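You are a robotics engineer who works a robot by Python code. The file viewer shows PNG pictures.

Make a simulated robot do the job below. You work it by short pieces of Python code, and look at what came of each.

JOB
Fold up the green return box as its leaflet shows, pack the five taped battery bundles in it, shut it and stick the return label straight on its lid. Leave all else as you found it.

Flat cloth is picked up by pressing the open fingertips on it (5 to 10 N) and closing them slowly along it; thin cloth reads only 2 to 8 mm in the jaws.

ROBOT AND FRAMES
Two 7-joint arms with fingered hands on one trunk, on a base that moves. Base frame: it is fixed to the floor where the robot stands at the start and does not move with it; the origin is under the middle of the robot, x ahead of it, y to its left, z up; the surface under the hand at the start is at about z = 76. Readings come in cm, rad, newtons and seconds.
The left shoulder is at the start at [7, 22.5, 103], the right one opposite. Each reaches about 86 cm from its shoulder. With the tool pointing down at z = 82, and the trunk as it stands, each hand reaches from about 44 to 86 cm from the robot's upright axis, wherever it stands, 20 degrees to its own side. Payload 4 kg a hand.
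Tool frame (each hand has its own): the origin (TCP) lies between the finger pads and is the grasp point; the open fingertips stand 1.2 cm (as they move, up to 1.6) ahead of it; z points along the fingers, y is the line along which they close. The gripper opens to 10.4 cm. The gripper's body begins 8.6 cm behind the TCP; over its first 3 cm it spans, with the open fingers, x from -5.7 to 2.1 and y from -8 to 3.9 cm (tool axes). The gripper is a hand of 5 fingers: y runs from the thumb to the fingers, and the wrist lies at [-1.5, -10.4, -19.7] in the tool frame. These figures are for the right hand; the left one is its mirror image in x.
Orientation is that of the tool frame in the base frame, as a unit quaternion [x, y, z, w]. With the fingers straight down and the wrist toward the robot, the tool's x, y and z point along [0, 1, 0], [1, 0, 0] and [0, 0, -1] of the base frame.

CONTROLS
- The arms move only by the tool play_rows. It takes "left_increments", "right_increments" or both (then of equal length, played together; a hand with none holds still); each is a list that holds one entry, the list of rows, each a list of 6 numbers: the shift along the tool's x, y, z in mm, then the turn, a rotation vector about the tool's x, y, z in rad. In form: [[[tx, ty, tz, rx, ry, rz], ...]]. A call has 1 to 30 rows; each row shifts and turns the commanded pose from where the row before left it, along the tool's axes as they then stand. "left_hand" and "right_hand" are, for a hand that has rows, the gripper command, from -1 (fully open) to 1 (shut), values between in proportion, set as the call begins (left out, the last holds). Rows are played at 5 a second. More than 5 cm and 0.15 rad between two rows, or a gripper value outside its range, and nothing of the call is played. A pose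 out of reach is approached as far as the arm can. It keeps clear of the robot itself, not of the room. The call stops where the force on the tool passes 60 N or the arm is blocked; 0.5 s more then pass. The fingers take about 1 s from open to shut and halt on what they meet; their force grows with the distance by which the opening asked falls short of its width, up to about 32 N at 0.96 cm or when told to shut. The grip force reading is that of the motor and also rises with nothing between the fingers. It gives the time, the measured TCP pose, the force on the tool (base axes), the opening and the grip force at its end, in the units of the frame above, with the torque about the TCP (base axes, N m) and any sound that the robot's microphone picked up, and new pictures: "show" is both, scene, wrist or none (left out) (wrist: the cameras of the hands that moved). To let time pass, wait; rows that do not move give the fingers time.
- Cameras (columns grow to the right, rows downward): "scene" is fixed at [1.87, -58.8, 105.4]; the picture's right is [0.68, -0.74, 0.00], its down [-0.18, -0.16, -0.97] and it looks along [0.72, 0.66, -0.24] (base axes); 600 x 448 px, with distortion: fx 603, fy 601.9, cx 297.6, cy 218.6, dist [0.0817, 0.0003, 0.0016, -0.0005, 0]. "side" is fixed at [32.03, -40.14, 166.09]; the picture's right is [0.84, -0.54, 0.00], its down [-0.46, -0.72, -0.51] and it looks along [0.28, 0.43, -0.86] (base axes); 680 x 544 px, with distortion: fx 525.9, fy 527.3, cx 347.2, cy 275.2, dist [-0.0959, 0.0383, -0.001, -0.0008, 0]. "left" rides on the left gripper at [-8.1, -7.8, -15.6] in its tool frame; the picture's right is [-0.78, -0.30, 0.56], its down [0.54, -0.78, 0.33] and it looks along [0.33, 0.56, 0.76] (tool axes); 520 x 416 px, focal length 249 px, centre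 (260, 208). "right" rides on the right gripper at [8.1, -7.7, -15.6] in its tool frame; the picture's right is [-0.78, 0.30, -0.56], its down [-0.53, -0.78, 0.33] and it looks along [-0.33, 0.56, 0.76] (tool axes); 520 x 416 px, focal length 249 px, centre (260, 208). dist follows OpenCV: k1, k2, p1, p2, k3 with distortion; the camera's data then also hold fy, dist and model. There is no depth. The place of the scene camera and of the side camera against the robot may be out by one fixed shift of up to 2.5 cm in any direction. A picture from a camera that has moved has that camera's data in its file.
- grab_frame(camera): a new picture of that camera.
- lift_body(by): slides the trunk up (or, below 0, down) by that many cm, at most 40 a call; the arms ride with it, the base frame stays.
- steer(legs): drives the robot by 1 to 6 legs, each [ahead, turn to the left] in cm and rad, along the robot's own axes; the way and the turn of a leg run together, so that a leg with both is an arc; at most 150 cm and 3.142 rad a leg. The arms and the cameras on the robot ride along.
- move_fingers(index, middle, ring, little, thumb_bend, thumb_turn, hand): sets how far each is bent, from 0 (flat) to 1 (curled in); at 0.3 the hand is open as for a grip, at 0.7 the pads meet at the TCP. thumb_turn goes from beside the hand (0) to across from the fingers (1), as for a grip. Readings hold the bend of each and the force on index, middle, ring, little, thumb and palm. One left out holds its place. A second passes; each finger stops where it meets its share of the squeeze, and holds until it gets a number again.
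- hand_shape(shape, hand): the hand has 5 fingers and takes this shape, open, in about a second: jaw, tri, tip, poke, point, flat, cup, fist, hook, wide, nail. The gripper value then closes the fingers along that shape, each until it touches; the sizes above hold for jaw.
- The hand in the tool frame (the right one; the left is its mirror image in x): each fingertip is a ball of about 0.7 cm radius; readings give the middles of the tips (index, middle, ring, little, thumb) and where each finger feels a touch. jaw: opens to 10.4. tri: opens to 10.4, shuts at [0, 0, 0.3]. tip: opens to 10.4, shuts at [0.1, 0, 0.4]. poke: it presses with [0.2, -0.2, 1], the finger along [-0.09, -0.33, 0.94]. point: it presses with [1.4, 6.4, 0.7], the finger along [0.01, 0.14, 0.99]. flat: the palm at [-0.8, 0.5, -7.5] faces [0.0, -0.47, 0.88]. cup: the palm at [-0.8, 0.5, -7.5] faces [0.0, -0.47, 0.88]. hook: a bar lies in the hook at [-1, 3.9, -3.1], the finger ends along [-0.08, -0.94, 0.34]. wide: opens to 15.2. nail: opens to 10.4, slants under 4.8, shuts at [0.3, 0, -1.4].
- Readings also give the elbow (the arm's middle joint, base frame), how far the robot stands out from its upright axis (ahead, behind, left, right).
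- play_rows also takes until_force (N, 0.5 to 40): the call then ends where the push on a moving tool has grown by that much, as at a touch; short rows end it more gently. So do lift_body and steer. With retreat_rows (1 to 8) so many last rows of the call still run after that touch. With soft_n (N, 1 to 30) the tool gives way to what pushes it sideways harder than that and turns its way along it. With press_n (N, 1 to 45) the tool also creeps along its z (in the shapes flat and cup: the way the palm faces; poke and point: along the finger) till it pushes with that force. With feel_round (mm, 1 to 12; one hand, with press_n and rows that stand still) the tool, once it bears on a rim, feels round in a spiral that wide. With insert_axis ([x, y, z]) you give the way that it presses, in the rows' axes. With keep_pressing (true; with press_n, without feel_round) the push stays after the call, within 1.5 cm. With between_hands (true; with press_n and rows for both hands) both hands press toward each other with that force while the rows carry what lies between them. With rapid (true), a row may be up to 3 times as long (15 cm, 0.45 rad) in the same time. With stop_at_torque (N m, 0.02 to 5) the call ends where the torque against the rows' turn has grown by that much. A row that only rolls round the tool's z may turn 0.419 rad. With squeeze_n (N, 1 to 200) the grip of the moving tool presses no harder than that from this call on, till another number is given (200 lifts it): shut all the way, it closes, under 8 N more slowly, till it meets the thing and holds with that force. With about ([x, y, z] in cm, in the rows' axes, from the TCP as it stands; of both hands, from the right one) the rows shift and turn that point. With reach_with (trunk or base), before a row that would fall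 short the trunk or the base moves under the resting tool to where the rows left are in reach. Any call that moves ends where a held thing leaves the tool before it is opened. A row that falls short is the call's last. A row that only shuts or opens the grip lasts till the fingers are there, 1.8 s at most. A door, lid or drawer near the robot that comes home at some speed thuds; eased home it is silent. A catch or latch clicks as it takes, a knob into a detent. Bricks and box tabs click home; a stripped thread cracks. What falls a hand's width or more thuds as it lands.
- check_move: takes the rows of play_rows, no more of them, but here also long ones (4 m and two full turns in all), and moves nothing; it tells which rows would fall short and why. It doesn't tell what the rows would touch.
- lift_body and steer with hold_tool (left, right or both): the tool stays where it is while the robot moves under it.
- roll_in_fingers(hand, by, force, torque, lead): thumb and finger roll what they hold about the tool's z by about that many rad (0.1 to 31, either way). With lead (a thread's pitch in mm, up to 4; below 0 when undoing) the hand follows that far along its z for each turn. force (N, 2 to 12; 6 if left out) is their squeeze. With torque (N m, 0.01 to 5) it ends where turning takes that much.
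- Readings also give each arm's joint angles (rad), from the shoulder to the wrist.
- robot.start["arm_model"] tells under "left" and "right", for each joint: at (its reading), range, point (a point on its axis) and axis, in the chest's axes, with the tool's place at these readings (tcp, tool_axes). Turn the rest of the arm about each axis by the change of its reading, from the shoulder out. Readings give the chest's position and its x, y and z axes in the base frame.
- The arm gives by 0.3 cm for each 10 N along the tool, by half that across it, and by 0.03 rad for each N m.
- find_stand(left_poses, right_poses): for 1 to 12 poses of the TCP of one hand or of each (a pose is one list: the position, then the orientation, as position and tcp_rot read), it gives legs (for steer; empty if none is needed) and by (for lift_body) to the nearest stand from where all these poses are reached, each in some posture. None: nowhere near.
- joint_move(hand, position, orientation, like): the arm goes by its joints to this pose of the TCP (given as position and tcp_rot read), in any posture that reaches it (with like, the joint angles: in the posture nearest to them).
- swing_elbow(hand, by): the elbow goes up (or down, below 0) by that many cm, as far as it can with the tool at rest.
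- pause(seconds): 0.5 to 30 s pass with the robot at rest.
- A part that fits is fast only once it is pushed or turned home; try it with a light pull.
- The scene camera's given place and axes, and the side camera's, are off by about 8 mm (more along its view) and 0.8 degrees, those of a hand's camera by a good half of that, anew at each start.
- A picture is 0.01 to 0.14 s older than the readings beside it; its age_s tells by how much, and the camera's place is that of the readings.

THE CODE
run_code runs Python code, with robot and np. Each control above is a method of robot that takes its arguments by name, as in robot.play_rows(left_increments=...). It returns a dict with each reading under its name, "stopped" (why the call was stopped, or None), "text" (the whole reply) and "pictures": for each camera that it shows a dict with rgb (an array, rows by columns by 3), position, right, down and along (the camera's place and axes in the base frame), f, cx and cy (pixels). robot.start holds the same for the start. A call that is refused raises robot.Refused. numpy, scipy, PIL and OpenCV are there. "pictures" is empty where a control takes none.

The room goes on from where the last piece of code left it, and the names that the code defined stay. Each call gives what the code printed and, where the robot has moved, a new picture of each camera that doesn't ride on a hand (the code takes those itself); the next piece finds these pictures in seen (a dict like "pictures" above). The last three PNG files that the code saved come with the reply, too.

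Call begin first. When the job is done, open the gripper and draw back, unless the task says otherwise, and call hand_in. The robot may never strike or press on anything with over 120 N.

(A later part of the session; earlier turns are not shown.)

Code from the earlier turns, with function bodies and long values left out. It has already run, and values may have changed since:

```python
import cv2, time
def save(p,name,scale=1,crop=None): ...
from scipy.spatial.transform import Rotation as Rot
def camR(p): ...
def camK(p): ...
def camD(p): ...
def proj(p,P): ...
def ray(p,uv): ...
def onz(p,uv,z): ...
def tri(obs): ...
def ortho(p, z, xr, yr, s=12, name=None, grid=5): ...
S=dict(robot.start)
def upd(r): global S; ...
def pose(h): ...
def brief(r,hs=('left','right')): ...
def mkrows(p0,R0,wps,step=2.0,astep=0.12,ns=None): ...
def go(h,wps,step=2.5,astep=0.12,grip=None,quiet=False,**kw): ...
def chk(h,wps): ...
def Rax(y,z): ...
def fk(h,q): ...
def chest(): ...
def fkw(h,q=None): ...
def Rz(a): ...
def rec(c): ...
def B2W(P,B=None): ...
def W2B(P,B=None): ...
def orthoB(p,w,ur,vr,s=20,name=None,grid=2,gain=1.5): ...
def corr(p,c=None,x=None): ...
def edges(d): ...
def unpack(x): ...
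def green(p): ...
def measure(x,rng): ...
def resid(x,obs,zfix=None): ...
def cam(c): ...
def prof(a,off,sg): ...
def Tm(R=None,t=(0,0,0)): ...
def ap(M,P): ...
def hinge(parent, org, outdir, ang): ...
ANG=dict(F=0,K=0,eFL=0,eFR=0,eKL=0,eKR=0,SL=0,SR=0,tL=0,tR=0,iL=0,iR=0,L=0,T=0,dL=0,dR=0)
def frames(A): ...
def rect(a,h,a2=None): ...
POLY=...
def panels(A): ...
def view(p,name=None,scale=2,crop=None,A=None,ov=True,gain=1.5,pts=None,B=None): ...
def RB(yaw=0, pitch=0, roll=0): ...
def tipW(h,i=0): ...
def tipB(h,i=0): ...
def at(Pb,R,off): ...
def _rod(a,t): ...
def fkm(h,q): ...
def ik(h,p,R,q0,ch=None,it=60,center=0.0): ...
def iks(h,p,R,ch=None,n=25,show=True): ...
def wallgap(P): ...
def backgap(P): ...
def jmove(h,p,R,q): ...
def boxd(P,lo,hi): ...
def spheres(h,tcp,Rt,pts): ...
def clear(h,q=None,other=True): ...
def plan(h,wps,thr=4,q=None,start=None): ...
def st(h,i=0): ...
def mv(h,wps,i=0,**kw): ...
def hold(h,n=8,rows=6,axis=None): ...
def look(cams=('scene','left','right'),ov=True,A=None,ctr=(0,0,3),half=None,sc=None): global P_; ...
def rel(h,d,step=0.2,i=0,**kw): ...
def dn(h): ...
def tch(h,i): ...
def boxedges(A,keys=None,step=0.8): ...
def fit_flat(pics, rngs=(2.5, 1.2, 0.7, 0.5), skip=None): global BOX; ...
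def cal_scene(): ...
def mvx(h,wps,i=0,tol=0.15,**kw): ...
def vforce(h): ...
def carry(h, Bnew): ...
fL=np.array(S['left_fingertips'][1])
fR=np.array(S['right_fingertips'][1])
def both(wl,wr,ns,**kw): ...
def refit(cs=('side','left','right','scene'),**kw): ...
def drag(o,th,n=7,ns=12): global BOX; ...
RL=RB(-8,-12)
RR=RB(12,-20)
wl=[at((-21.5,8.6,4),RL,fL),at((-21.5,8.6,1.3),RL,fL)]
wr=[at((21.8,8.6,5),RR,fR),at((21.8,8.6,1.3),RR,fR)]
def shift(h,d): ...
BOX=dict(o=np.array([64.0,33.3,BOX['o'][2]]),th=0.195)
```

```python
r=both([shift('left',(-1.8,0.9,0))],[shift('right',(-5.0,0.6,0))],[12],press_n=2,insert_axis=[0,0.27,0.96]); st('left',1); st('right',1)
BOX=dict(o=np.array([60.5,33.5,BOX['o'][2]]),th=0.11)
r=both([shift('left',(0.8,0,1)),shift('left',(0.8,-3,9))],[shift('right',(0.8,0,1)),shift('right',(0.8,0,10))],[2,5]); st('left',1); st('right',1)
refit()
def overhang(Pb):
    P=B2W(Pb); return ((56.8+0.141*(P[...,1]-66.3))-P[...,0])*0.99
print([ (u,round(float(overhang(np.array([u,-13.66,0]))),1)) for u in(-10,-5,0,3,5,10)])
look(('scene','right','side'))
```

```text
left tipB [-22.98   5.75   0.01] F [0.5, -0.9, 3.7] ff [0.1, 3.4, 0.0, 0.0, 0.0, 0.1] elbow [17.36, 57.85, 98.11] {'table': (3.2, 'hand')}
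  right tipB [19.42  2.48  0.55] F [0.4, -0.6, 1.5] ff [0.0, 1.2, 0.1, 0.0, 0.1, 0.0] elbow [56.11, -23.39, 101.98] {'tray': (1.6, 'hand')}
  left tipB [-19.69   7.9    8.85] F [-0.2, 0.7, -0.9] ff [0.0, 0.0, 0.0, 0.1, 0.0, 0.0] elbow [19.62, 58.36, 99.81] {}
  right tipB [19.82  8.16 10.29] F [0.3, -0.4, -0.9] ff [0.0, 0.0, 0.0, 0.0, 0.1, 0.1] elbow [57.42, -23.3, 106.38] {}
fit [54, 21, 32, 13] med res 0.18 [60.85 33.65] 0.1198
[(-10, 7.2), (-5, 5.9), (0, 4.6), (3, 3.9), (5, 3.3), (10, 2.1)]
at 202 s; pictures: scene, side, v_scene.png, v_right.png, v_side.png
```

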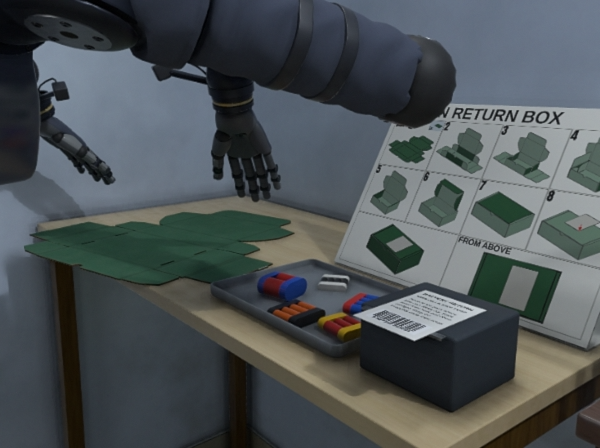

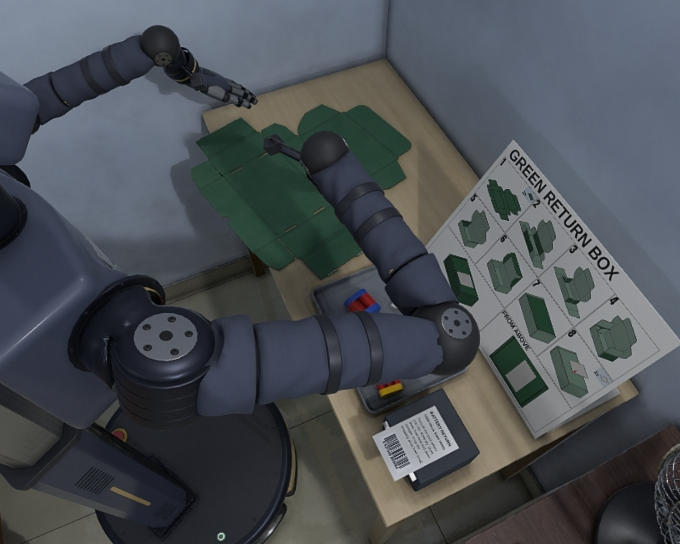

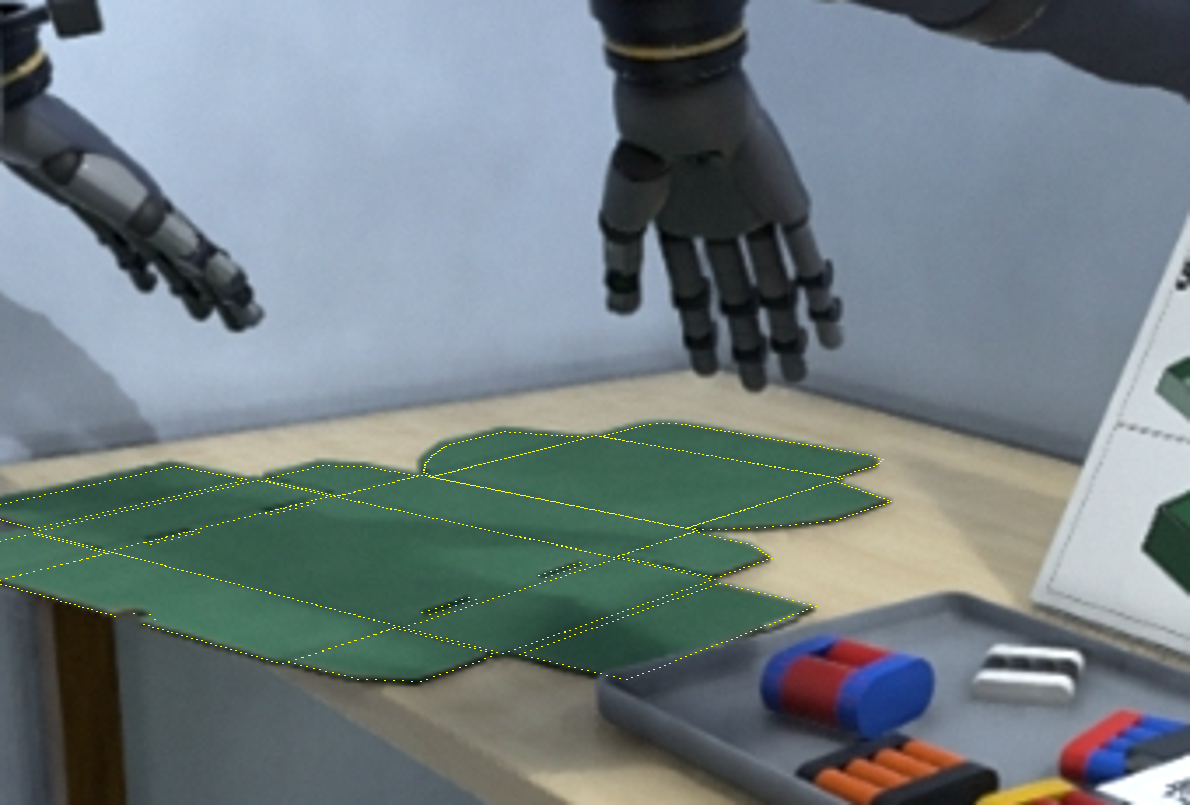

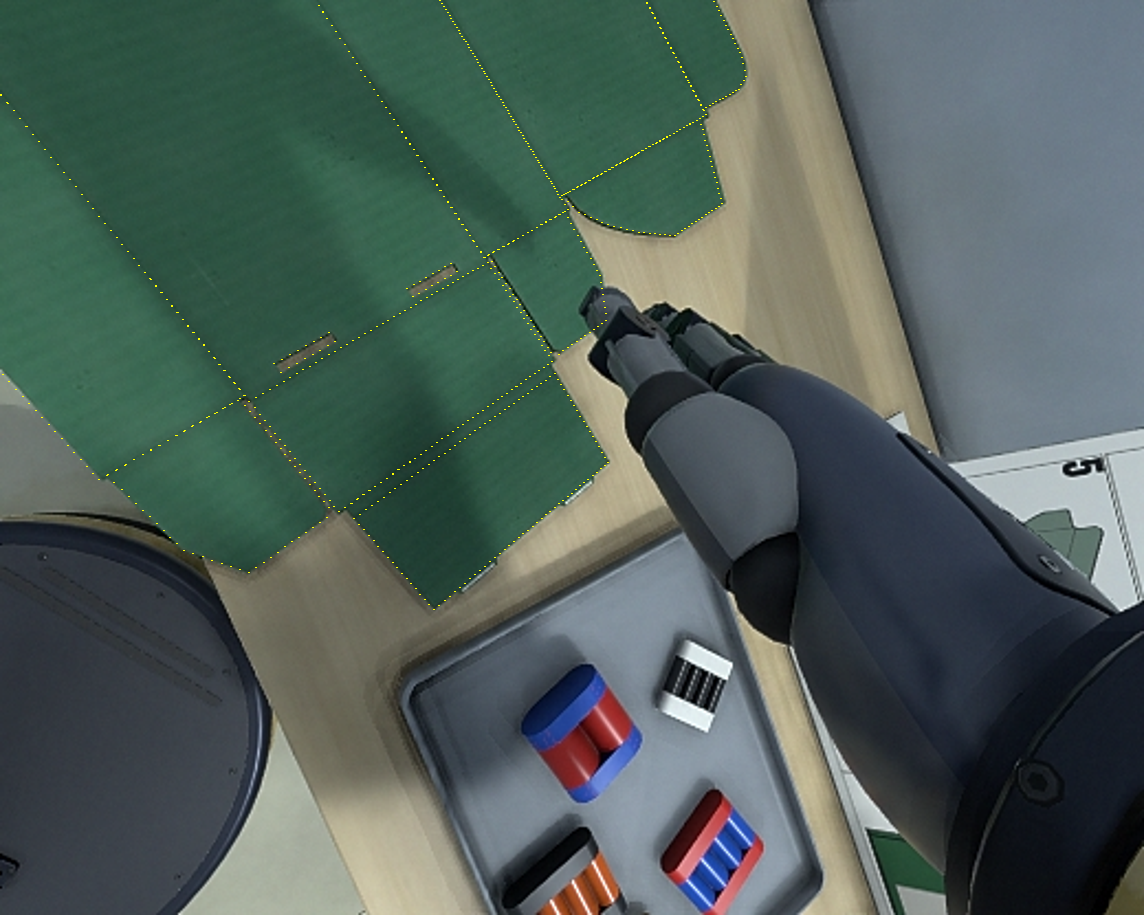

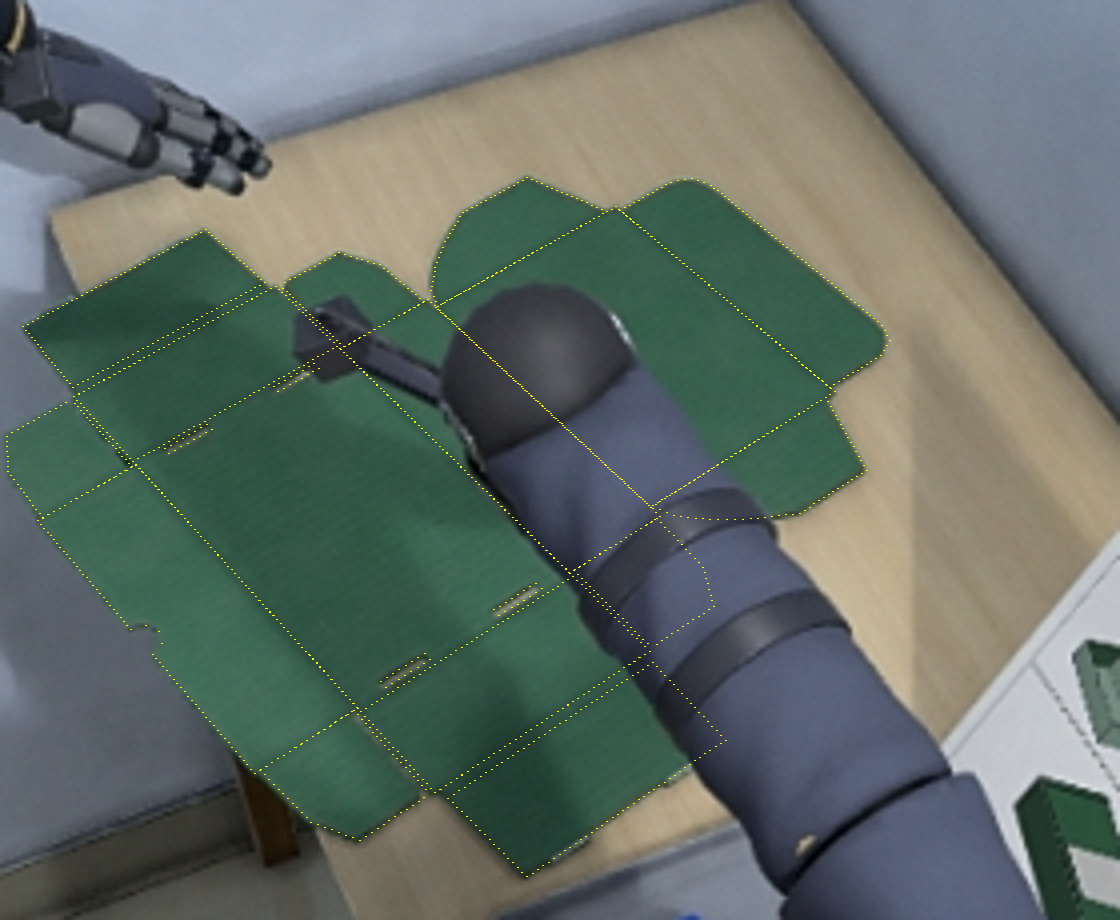

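```python
def samples(A,M=None,step=0.7,keys=None):
    Fr=frames(A); out={}
    for k,Q in POLY.items():
        if keys and k not in keys: continue
        if (k,step) not in _SMP:
            g=np.array(np.meshgrid(np.arange(Q[:,0].min(),Q[:,0].max()+.01,step),np.arange(Q[:,1].min(),Q[:,1].max()+.01,step))).reshape(2,-1).T
            ins=np.array([cv2.pointPolygonTest(Q.astype(np.float32),(float(a),float(b)),False)>=0 for a,b in g])
            e=np.vstack([np.linspace(Q[i],Q[(i+1)%len(Q)],max(2,int(np.linalg.norm(Q[i]-Q[(i+1)%len(Q)])/step*2))) for i in range(len(Q))])
            g=np.vstack([g[ins],e]); _SMP[(k,step)]=np.c_[g,np.zeros(len(g))]
        out[k]=ap((M if M is not None else np.eye(4))@Fr[k],_SMP[(k,step)])
    return out
_SMP={}
def armbox(h,q,A,M=None):
    C,Rr,nm=spheres(h,*fkw(h,q)); C=W2B(C); best=[]
    for k,P in samples(A,M).items():
        d=np.linalg.norm(C[:,None]-P[None],axis=2).min(1)-Rr; best.append((round(float(d.min()),1),k,nm[d.argmin()]))
    return sorted(best)[:3]
r=upd(robot.hand_shape(shape='poke',hand='left')); r=upd(robot.hand_shape(shape='nail',hand='right'))
r=upd(robot.play_rows(right_increments=[[[0]*6]*4],right_hand=0.15)); r=upd(robot.move_fingers(index=1.0,hand='right'))
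offL=np.array(S['left_fingertips'][0]); offT=np.array(S['right_fingertips'][4]); print(offL,offT)
RL=RB(-65,0,-8)
wl=[at((-6,11.8,8),RL,offL),at((-6,11.8,1.8),RL,offL)]
q=plan('left',wl); print(chk('left',wl))
def lift(phi): return Tm(t=(0,7.14,0))@Tm(Rot.from_euler('x',-np.radians(phi)))@Tm(t=(0,-7.14,0))
for phi in(30,40,50,60): print(phi,armbox('left',q,dict(ANG,K=phi),lift(phi)))
RR=RB(15,18)
wr=[at((4.5,-16.5,10),RR,offT),at((4.5,-16.5,-1.6),RR,offT),at((4.5,-12.7,-1.6),RR,offT)]
q=plan('right',wr); print(chk('right',wr))
```

```text
[-0.23  0.02  0.25] [ 0.11 -2.99 -1.49]
 plan left margin 0.17 err 0.45 {} q [ 1.24  0.1  -0.82  0.2   1.48 -1.37 -1.4 ] elbow [ 41.39  42.01 105.04]
every row is in reach
left fingertips at the last pose, as now bent (base frame): [[71.8, 41.0, 78.3], [73.1, 42.3, 83.1], [74.4, 43.4, 83.6], [75.3, 44.3, 84.1], [71.8, 41.4, 82.7]]
30 [(4.8, 'K', 'hand'), (4.8, 'L', 'hand'), (5.1, 'dL', 'hand')]
40 [(4.8, 'K', 'hand'), (4.8, 'L', 'hand'), (5.1, 'dL', 'hand')]
50 [(4.3, 'eFL', 'fa'), (4.4, 'F', 'fa'), (4.8, 'K', 'hand')]
60 [(1.9, 'eFL', 'fa'), (2.1, 'F', 'fa'), (4.8, 'K', 'hand')]
 plan right margin 0.04 err 0.00 {'table': (0.7, 'hand')} q [ 1.03  0.08 -1.88  1.79  0.03 -1.66  1.87] elbow [53.99 -4.02 96.85]
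every row is in reach
right fingertips at the last pose, as now bent (base frame): [[50.2, 28.6, 77.5], [50.5, 27.1, 78.7], [50.5, 25.4, 79.5], [50.7, 24.3, 80.0], [48.7, 27.5, 74.9]]
at 208 s; pictures: scene, side
```

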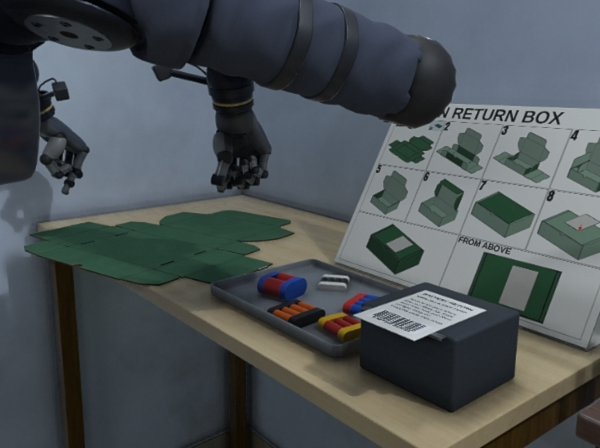

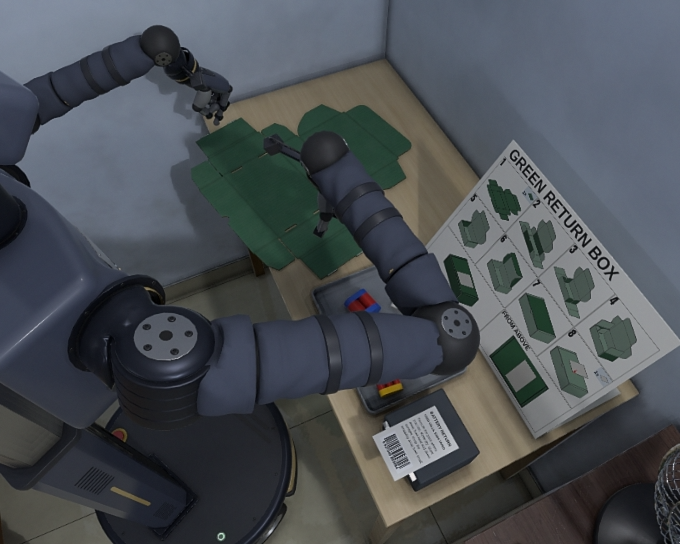

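```python
r=upd(robot.move_fingers(index=1.0,hand='right')); print(S['right_fingertips'])
RL=RB(-55,0,-2)
wl=[at((-7,11.6,8),RL,offL),at((-7,11.6,1.8),RL,offL)]
q=plan('left',wl)
for phi in(40,50,60): print(phi,armbox('left',q,dict(ANG,K=phi),lift(phi)))
r=mvx('left',wl); r=rel('left',(0,0,-1.6),until_force=2.5); r=hold('left',10,axis=(0,0,-1))
RR=RB(15,18)
wr=[at((6,-10,12),RR,offT),at((4.5,-16,4),RR,offT),at((4.5,-16,-1.5),RR,offT)]
q=plan('right',wr)
r=mvx('right',wr,i=4)
look(('scene','right'))
```

```text
[[0.59, -0.64, -5.73], [-0.89, -0.42, -4.71], [-2.47, -0.76, -5.64], [-3.67, -0.78, -6.19], [0.11, -2.99, -1.49]]
 plan left margin 0.64 err 0.00 {} q [ 1.04  0.32 -0.82  0.79  1.38 -1.22 -1.  ] elbow [35.53 47.71 99.48]
40 [(4.1, 'eFL', 'fa'), (5.0, 'K', 'hand'), (5.1, 'L', 'hand')]
50 [(1.9, 'eFL', 'fa'), (3.5, 'F', 'fa'), (5.0, 'K', 'hand')]
60 [(0.6, 'eFL', 'fa'), (1.4, 'F', 'cam'), (3.7, 'base', 'cam')]
  left tipB [-7.14 11.41  1.99] F [0.2, 0.5, 0.4] ff [0.1, 0.1, 0.0, 0.0, 0.1, 0.1] elbow [35.28, 47.67, 99.2] {}
  ! stopped in row 8 (left hand): the force on the tool changed by as much as was asked; the commanded pose now lies on the row's line, as far along as the tool got ["stopped in row 8 (left hand): the force on the tool changed by as much as was asked; the commanded pose now lies on the row's line, as far along as the tool got"]
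  left tipB [-6.89 11.55  0.65] F [-0.1, -1.0, 1.0] ff [0.5, 0.1, 0.1, 0.1, 0.0, 0.0] elbow [35.69, 46.99, 99.35] {'table': (3.9, 'hand')}
hold None
  left tipB [-6.96 11.45  0.56] F [-0.1, -0.7, 9.2] ff [8.8, 0.2, 0.0, 0.1, 0.0, 0.1] elbow [35.79, 46.96, 98.86] {'table': (3.9, 'hand')}
 plan right margin 0.16 err 0.00 {'table': (2.4, 'hand')} q [ 0.96  0.06 -1.88  1.82 -0.02 -1.74  1.85] elbow [52.41 -3.69 95.09]
  right tipB [  4.68 -16.12  -1.35] F [-0.6, 0.2, 0.6] ff [0.0, 0.1, 0.0, 0.0, 0.1, 0.1] elbow [52.71, -3.91, 94.73] {'table': (2.6, 'hand')}
at 219 s; pictures: scene, side, v_scene.png, v_right.png
```

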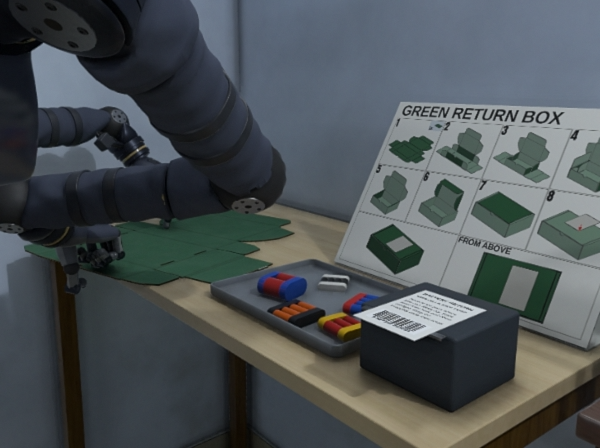

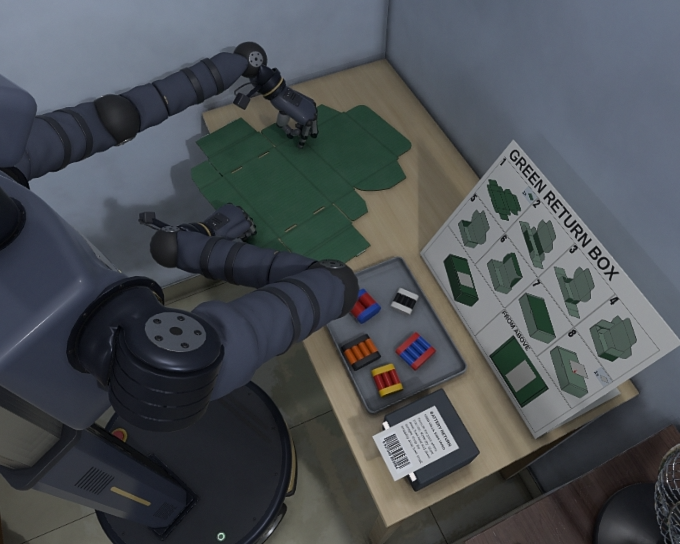

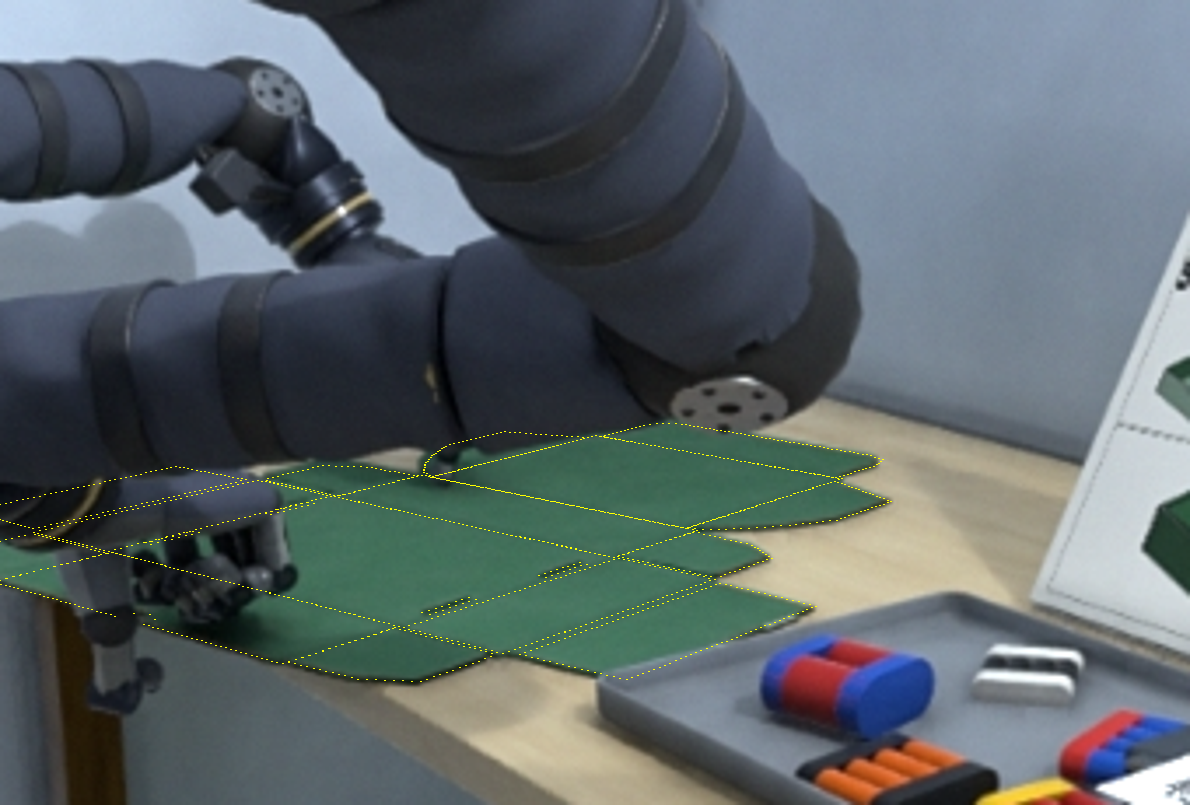

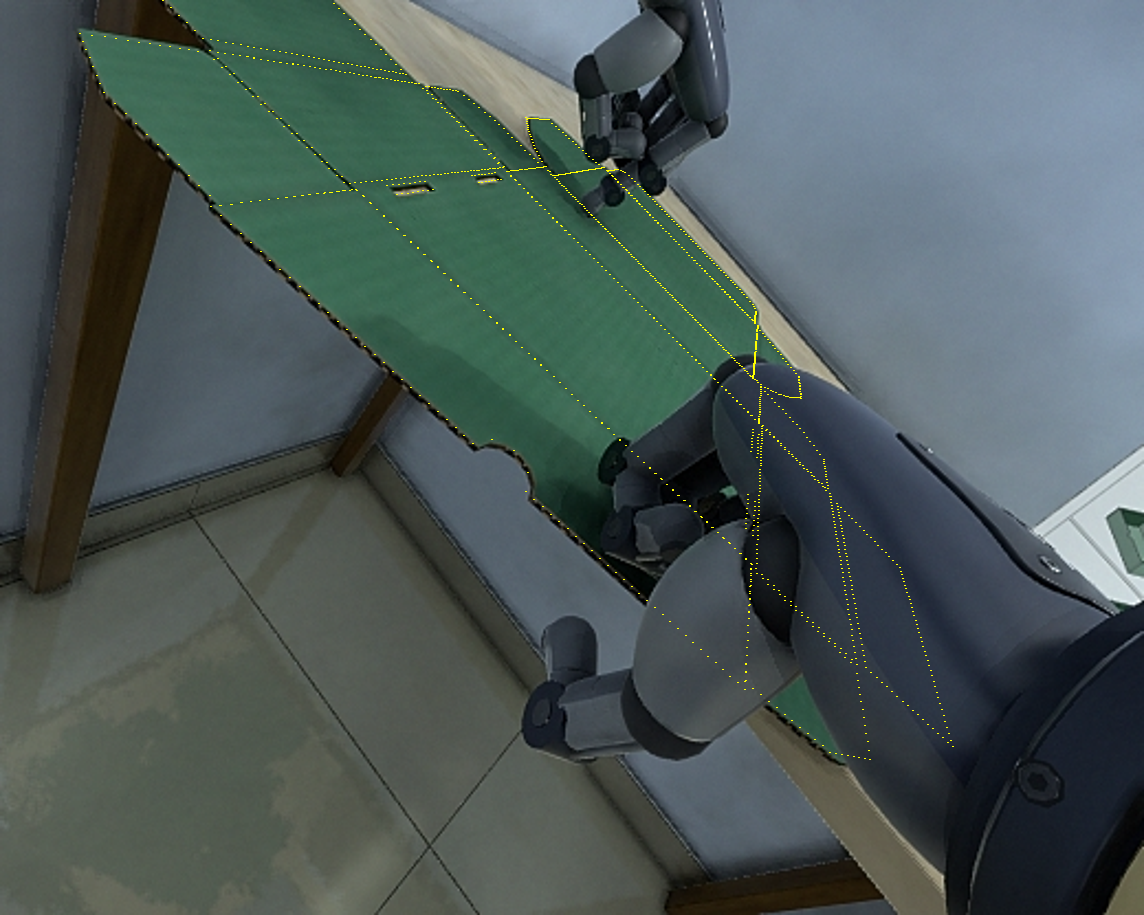

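```python
def meanF(h,t=0.6):
    r=upd(robot.pause(seconds=t)); return W2B(np.array(r[h+'_mean force'])+BOX['o'])
def arcF(v0,r,phi,u,d=0.8):
    a=np.radians(phi); return (u,v0-r*np.cos(a)-d*np.sin(a),r*np.sin(a)-d*np.cos(a))
r=mv('right',[at((4.5,-12.8,-1.4),RR,offT)],i=4,step=0.7)
for phi in(5,12,20,30):
    r=mv('right',[at(arcF(7.14,19.9,phi,4.5),RR,offT)],i=4,step=0.8); print(phi,meanF('right'),tch('right',4))
look(('scene','right','left'),ov=False)
```

```text
right tipB [  4.34 -12.6   -1.67] F [-0.4, 0.3, -0.5] ff [0.0, 0.0, 0.0, 0.0, 0.0, 0.1] elbow [53.52, -4.36, 95.83] {'table': (0.7, 'hand')}
  right tipB [  4.51 -12.93   0.98] F [1.7, -0.2, -1.4] ff [0.1, 0.1, 0.1, 0.0, 0.9, 0.1] elbow [54.11, -4.33, 97.05] {'table': (3.3, 'hand')}
5 [-0.34  0.14 -0.34] (array([ 0.04,  0.29, -0.67]), array([  4.41, -12.86,   1.67]))
  right tipB [  4.53 -12.6    3.42] F [-0.7, 0.6, -0.8] ff [0.0, 0.0, 0.0, 0.1, 1.1, 0.0] elbow [54.6, -4.42, 97.44] {}
12 [-0.42 -0.1  -1.26] (array([-0.06,  0.37, -0.68]), array([  4.56, -12.47,   4.17]))
  right tipB [  4.48 -11.59   6.08] F [-0.3, -0.8, -2.0] ff [0.0, 0.0, 0.0, 0.1, 1.5, 0.0] elbow [55.35, -4.75, 99.09] {}
20 [ 0.32 -0.78 -1.64] (array([ 0.02,  0.43, -0.54]), array([  4.41, -11.37,   6.74]))
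  right tipB [  4.49 -10.52   9.21] F [-0.9, 0.5, -1.2] ff [0.1, 0.0, 0.0, 0.1, 1.7, 0.0] elbow [56.42, -4.52, 100.61] {}
30 [-0.31  0.03 -1.76] (array([-0.05,  0.51, -0.42]), array([  4.44, -10.16,   9.75]))
at 229 s; pictures: scene, side, v_scene.png, v_right.png, v_left.png
```

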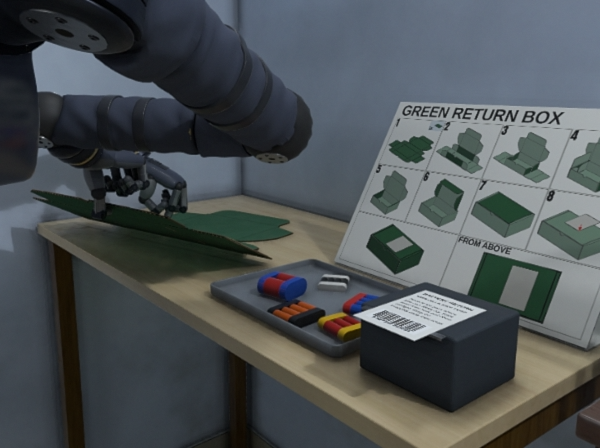

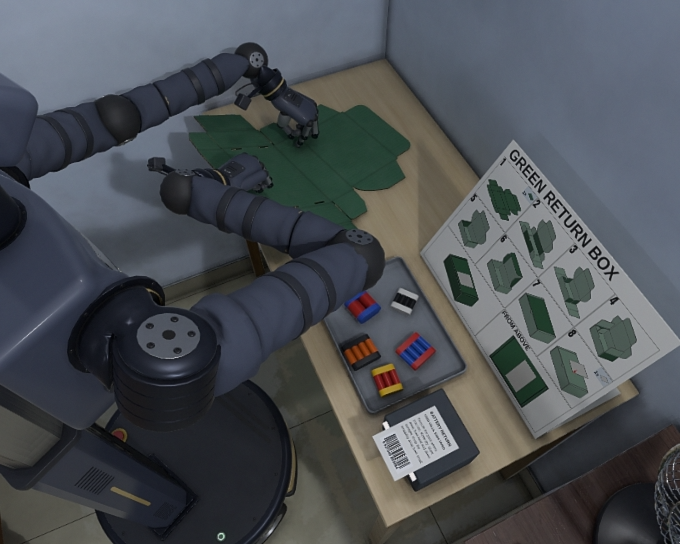

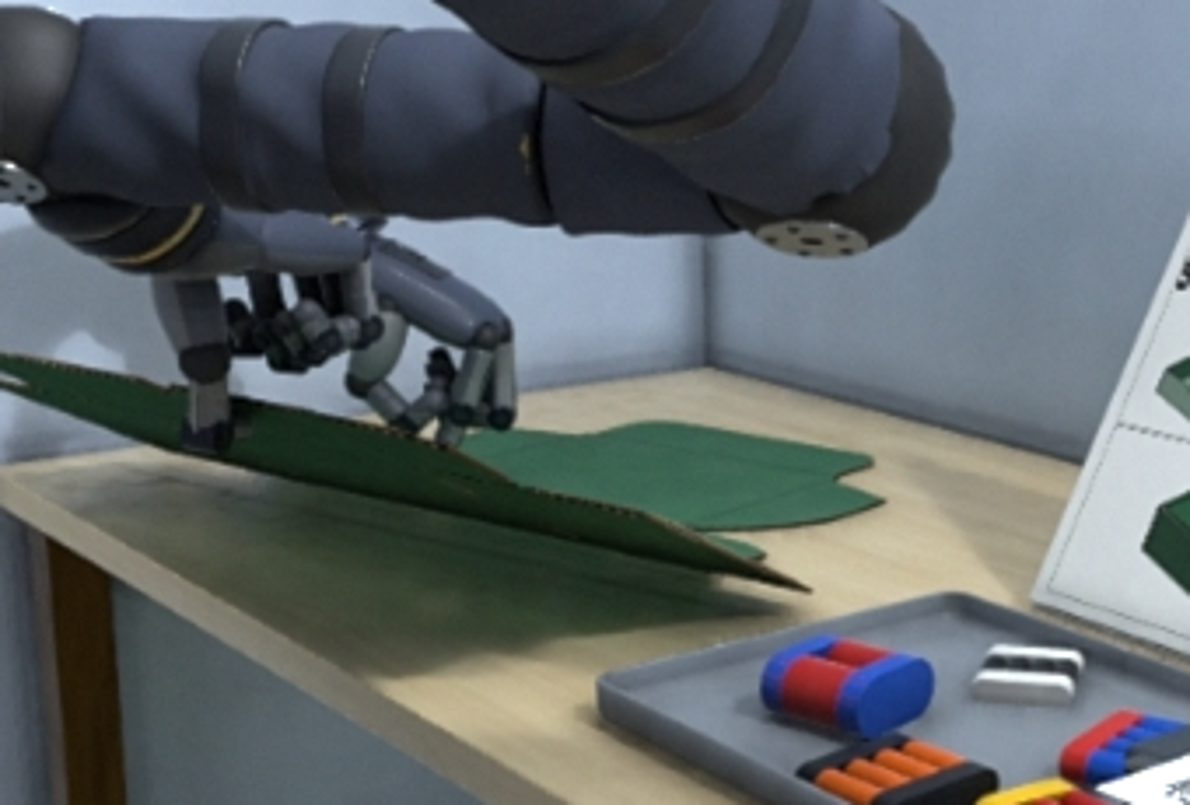

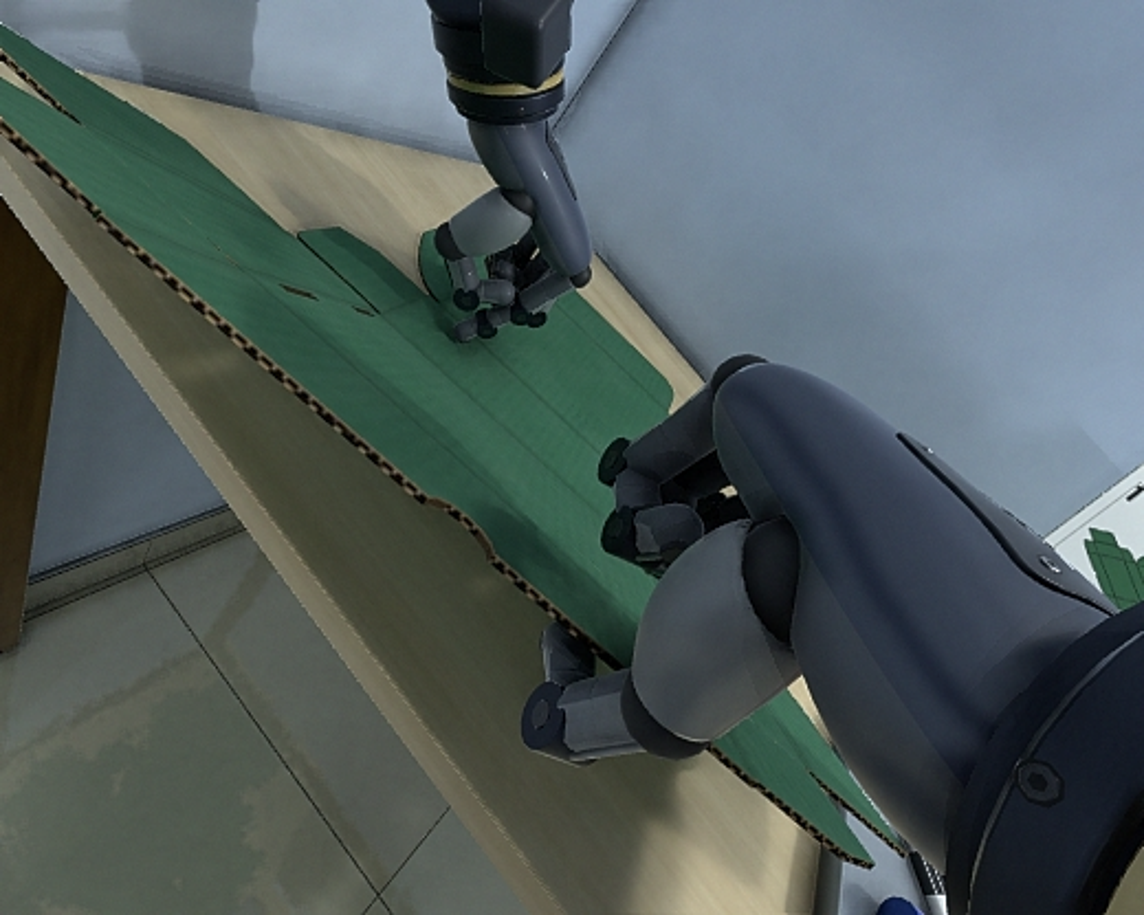

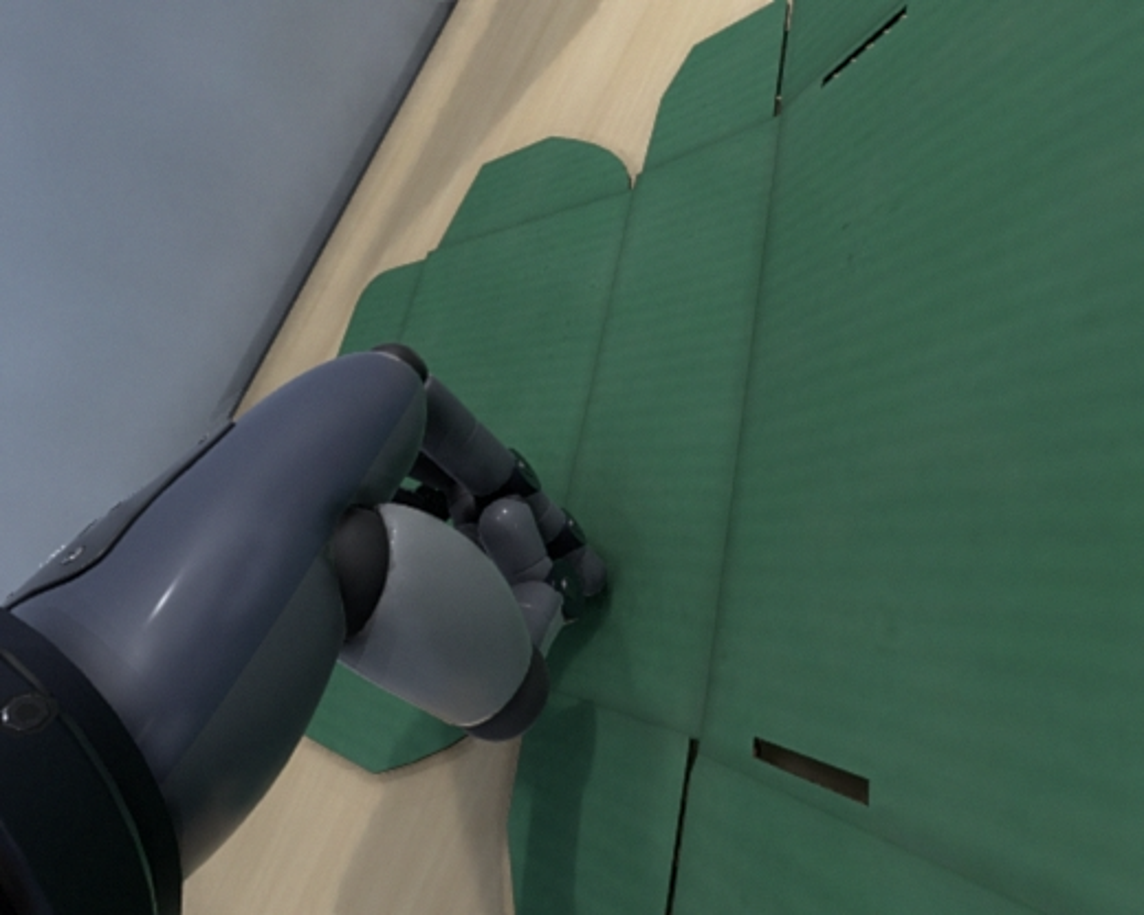

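```python
for phi in(38,45,52):
    w=[at(arcF(7.14,19.5,phi,4.5),RR,offT)]; plan('right',w,thr=2)
    r=mv('right',w,i=4,step=0.8); print(phi,meanF('right'),tch('right',4),S['left_finger forces'])
look(('scene','right'),ov=False)
```

```text
plan right margin 0.25 err 0.00 {} q [ 1.19  0.15 -1.62  1.95  0.23 -1.76  1.65] elbow [ 56.97  -5.04 102.19]
  right tipB [ 4.54 -8.68 11.35] F [-2.4, -0.7, -1.0] ff [0.0, 0.1, 0.1, 0.0, 1.8, 0.0] elbow [56.97, -5.17, 101.96] {}
38 [ 0.25 -1.48 -0.71] (array([-0.09,  0.51, -0.36]), array([ 4.53, -8.29, 11.84])) [10.1, 0.0, 0.0, 0.0, 0.1, 0.0]
 plan right margin 0.26 err 0.00 {} q [ 1.22  0.16 -1.57  1.94  0.26 -1.74  1.6 ] elbow [ 57.4   -5.41 103.17]
  right tipB [ 4.59 -7.32 13.18] F [-1.5, 0.5, -0.4] ff [0.1, 0.1, 0.1, 0.0, 1.5, 0.0] elbow [57.55, -5.31, 103.55] {}
45 [ 0.04 -0.51 -1.45] (array([-0.1 ,  0.57, -0.34]), array([ 4.57, -6.9 , 13.65])) [10.0, 0.0, 0.0, 0.0, 0.1, 0.0]
 plan right margin 0.29 err 0.00 {} q [ 1.26  0.18 -1.54  1.92  0.31 -1.72  1.58] elbow [ 57.97  -5.75 104.53]
  right tipB [ 4.47 -5.54 14.96] F [-1.7, -0.2, -0.9] ff [0.0, 0.0, 0.1, 0.1, 1.6, 0.0] elbow [57.82, -5.65, 104.05] {}
52 [ 0.43 -1.2  -1.33] (array([-0.09,  0.57, -0.15]), array([ 4.42, -5.05, 15.28])) [10.4, 0.1, 0.0, 0.0, 0.1, 0.0]
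at 235 s; pictures: scene, side, v_scene.png, v_right.png
```

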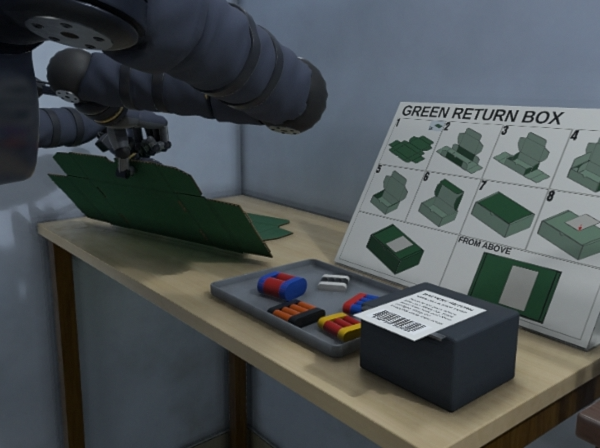

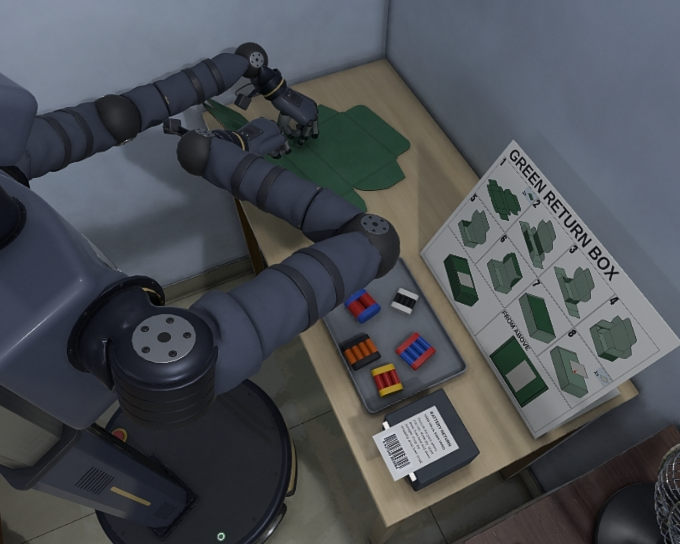

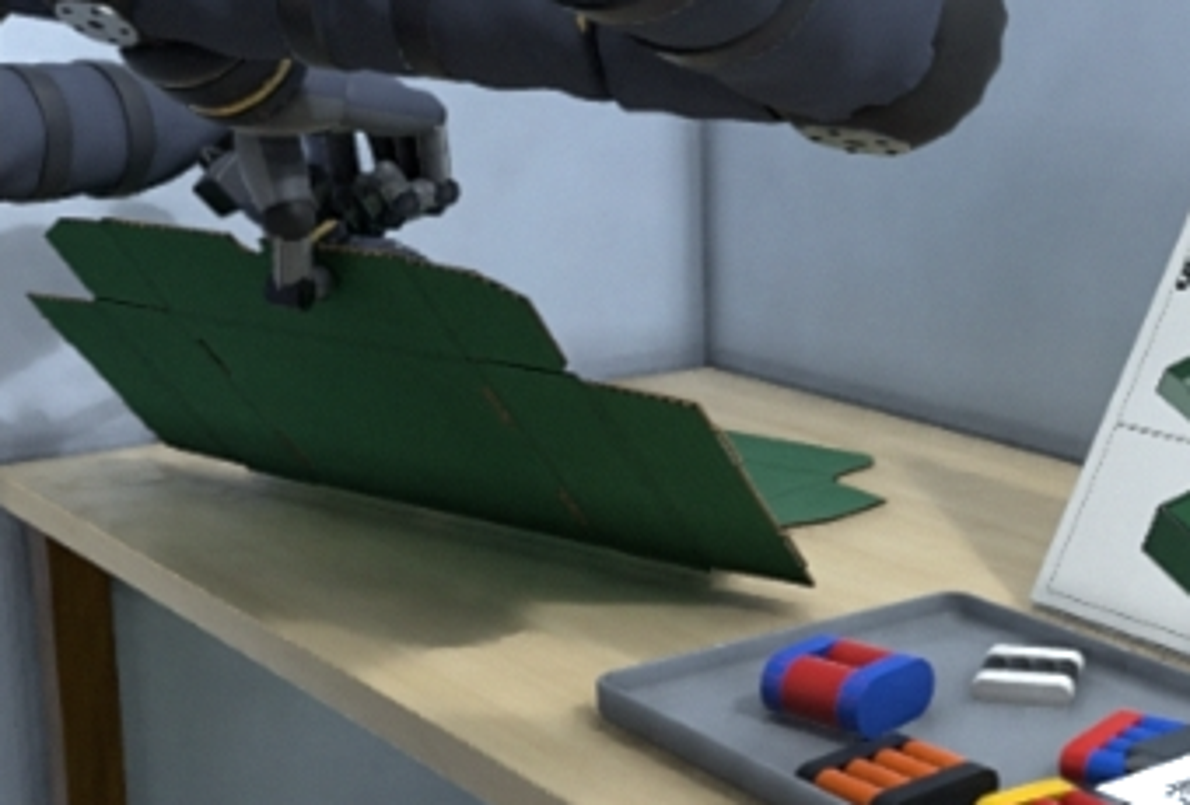

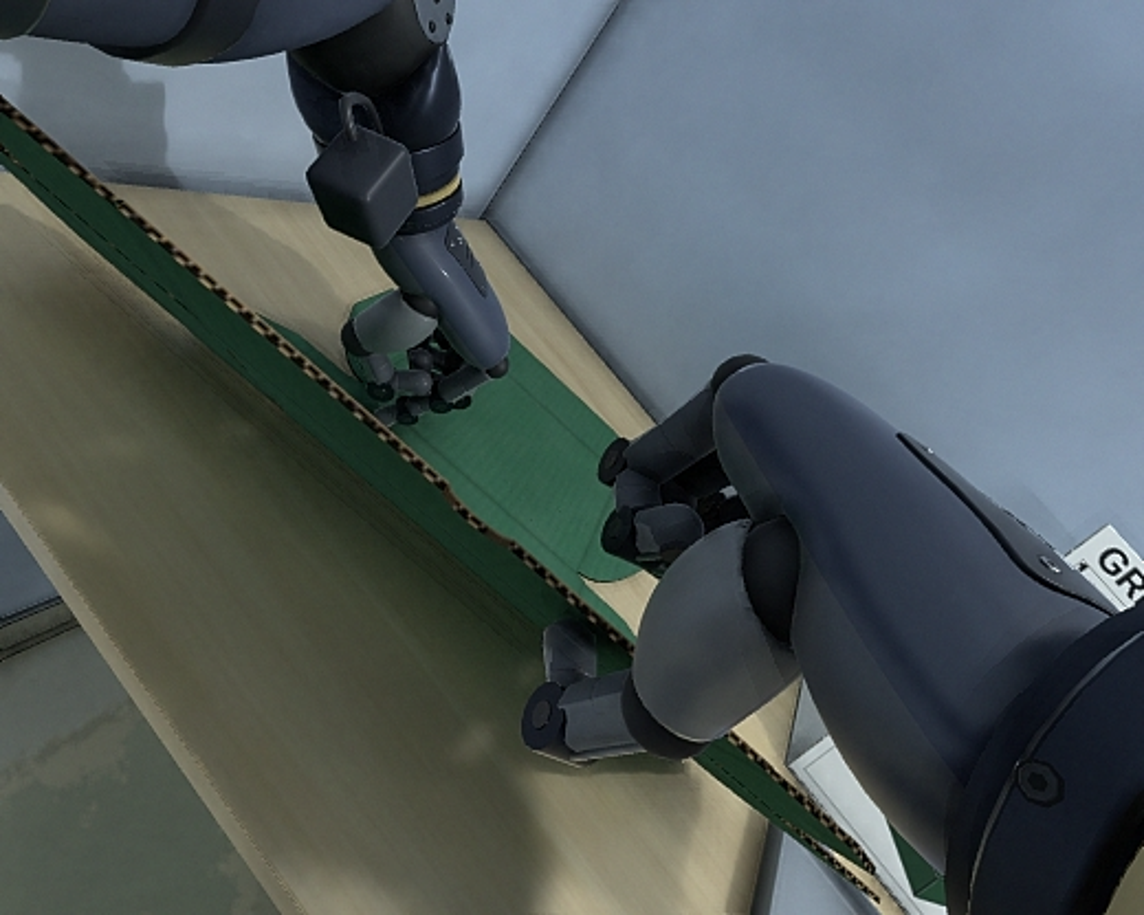

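```python
for phi in(45,39,33,27,21):
    w=[at(arcF(7.14,19.7,phi,4.5),RR,offT)]
    r=go('right',w,step=0.8,quiet=True); print(phi,meanF('right'),S['right_finger forces'][4])
    if S['right_finger forces'][4]<0.15: break
look(('scene','right'),ov=False)
```

```text
45 [-0.06 -0.97 -1.39] 1.2
39 [ 0.16 -0.45 -0.79] 0.6
33 [ 0.05 -0.28 -0.64] 0.6
27 [ 0.22 -0.53 -0.19] 0.4
21 [-0.08  0.39  0.14] 0.0
at 244 s; pictures: scene, side, v_scene.png, v_right.png
```

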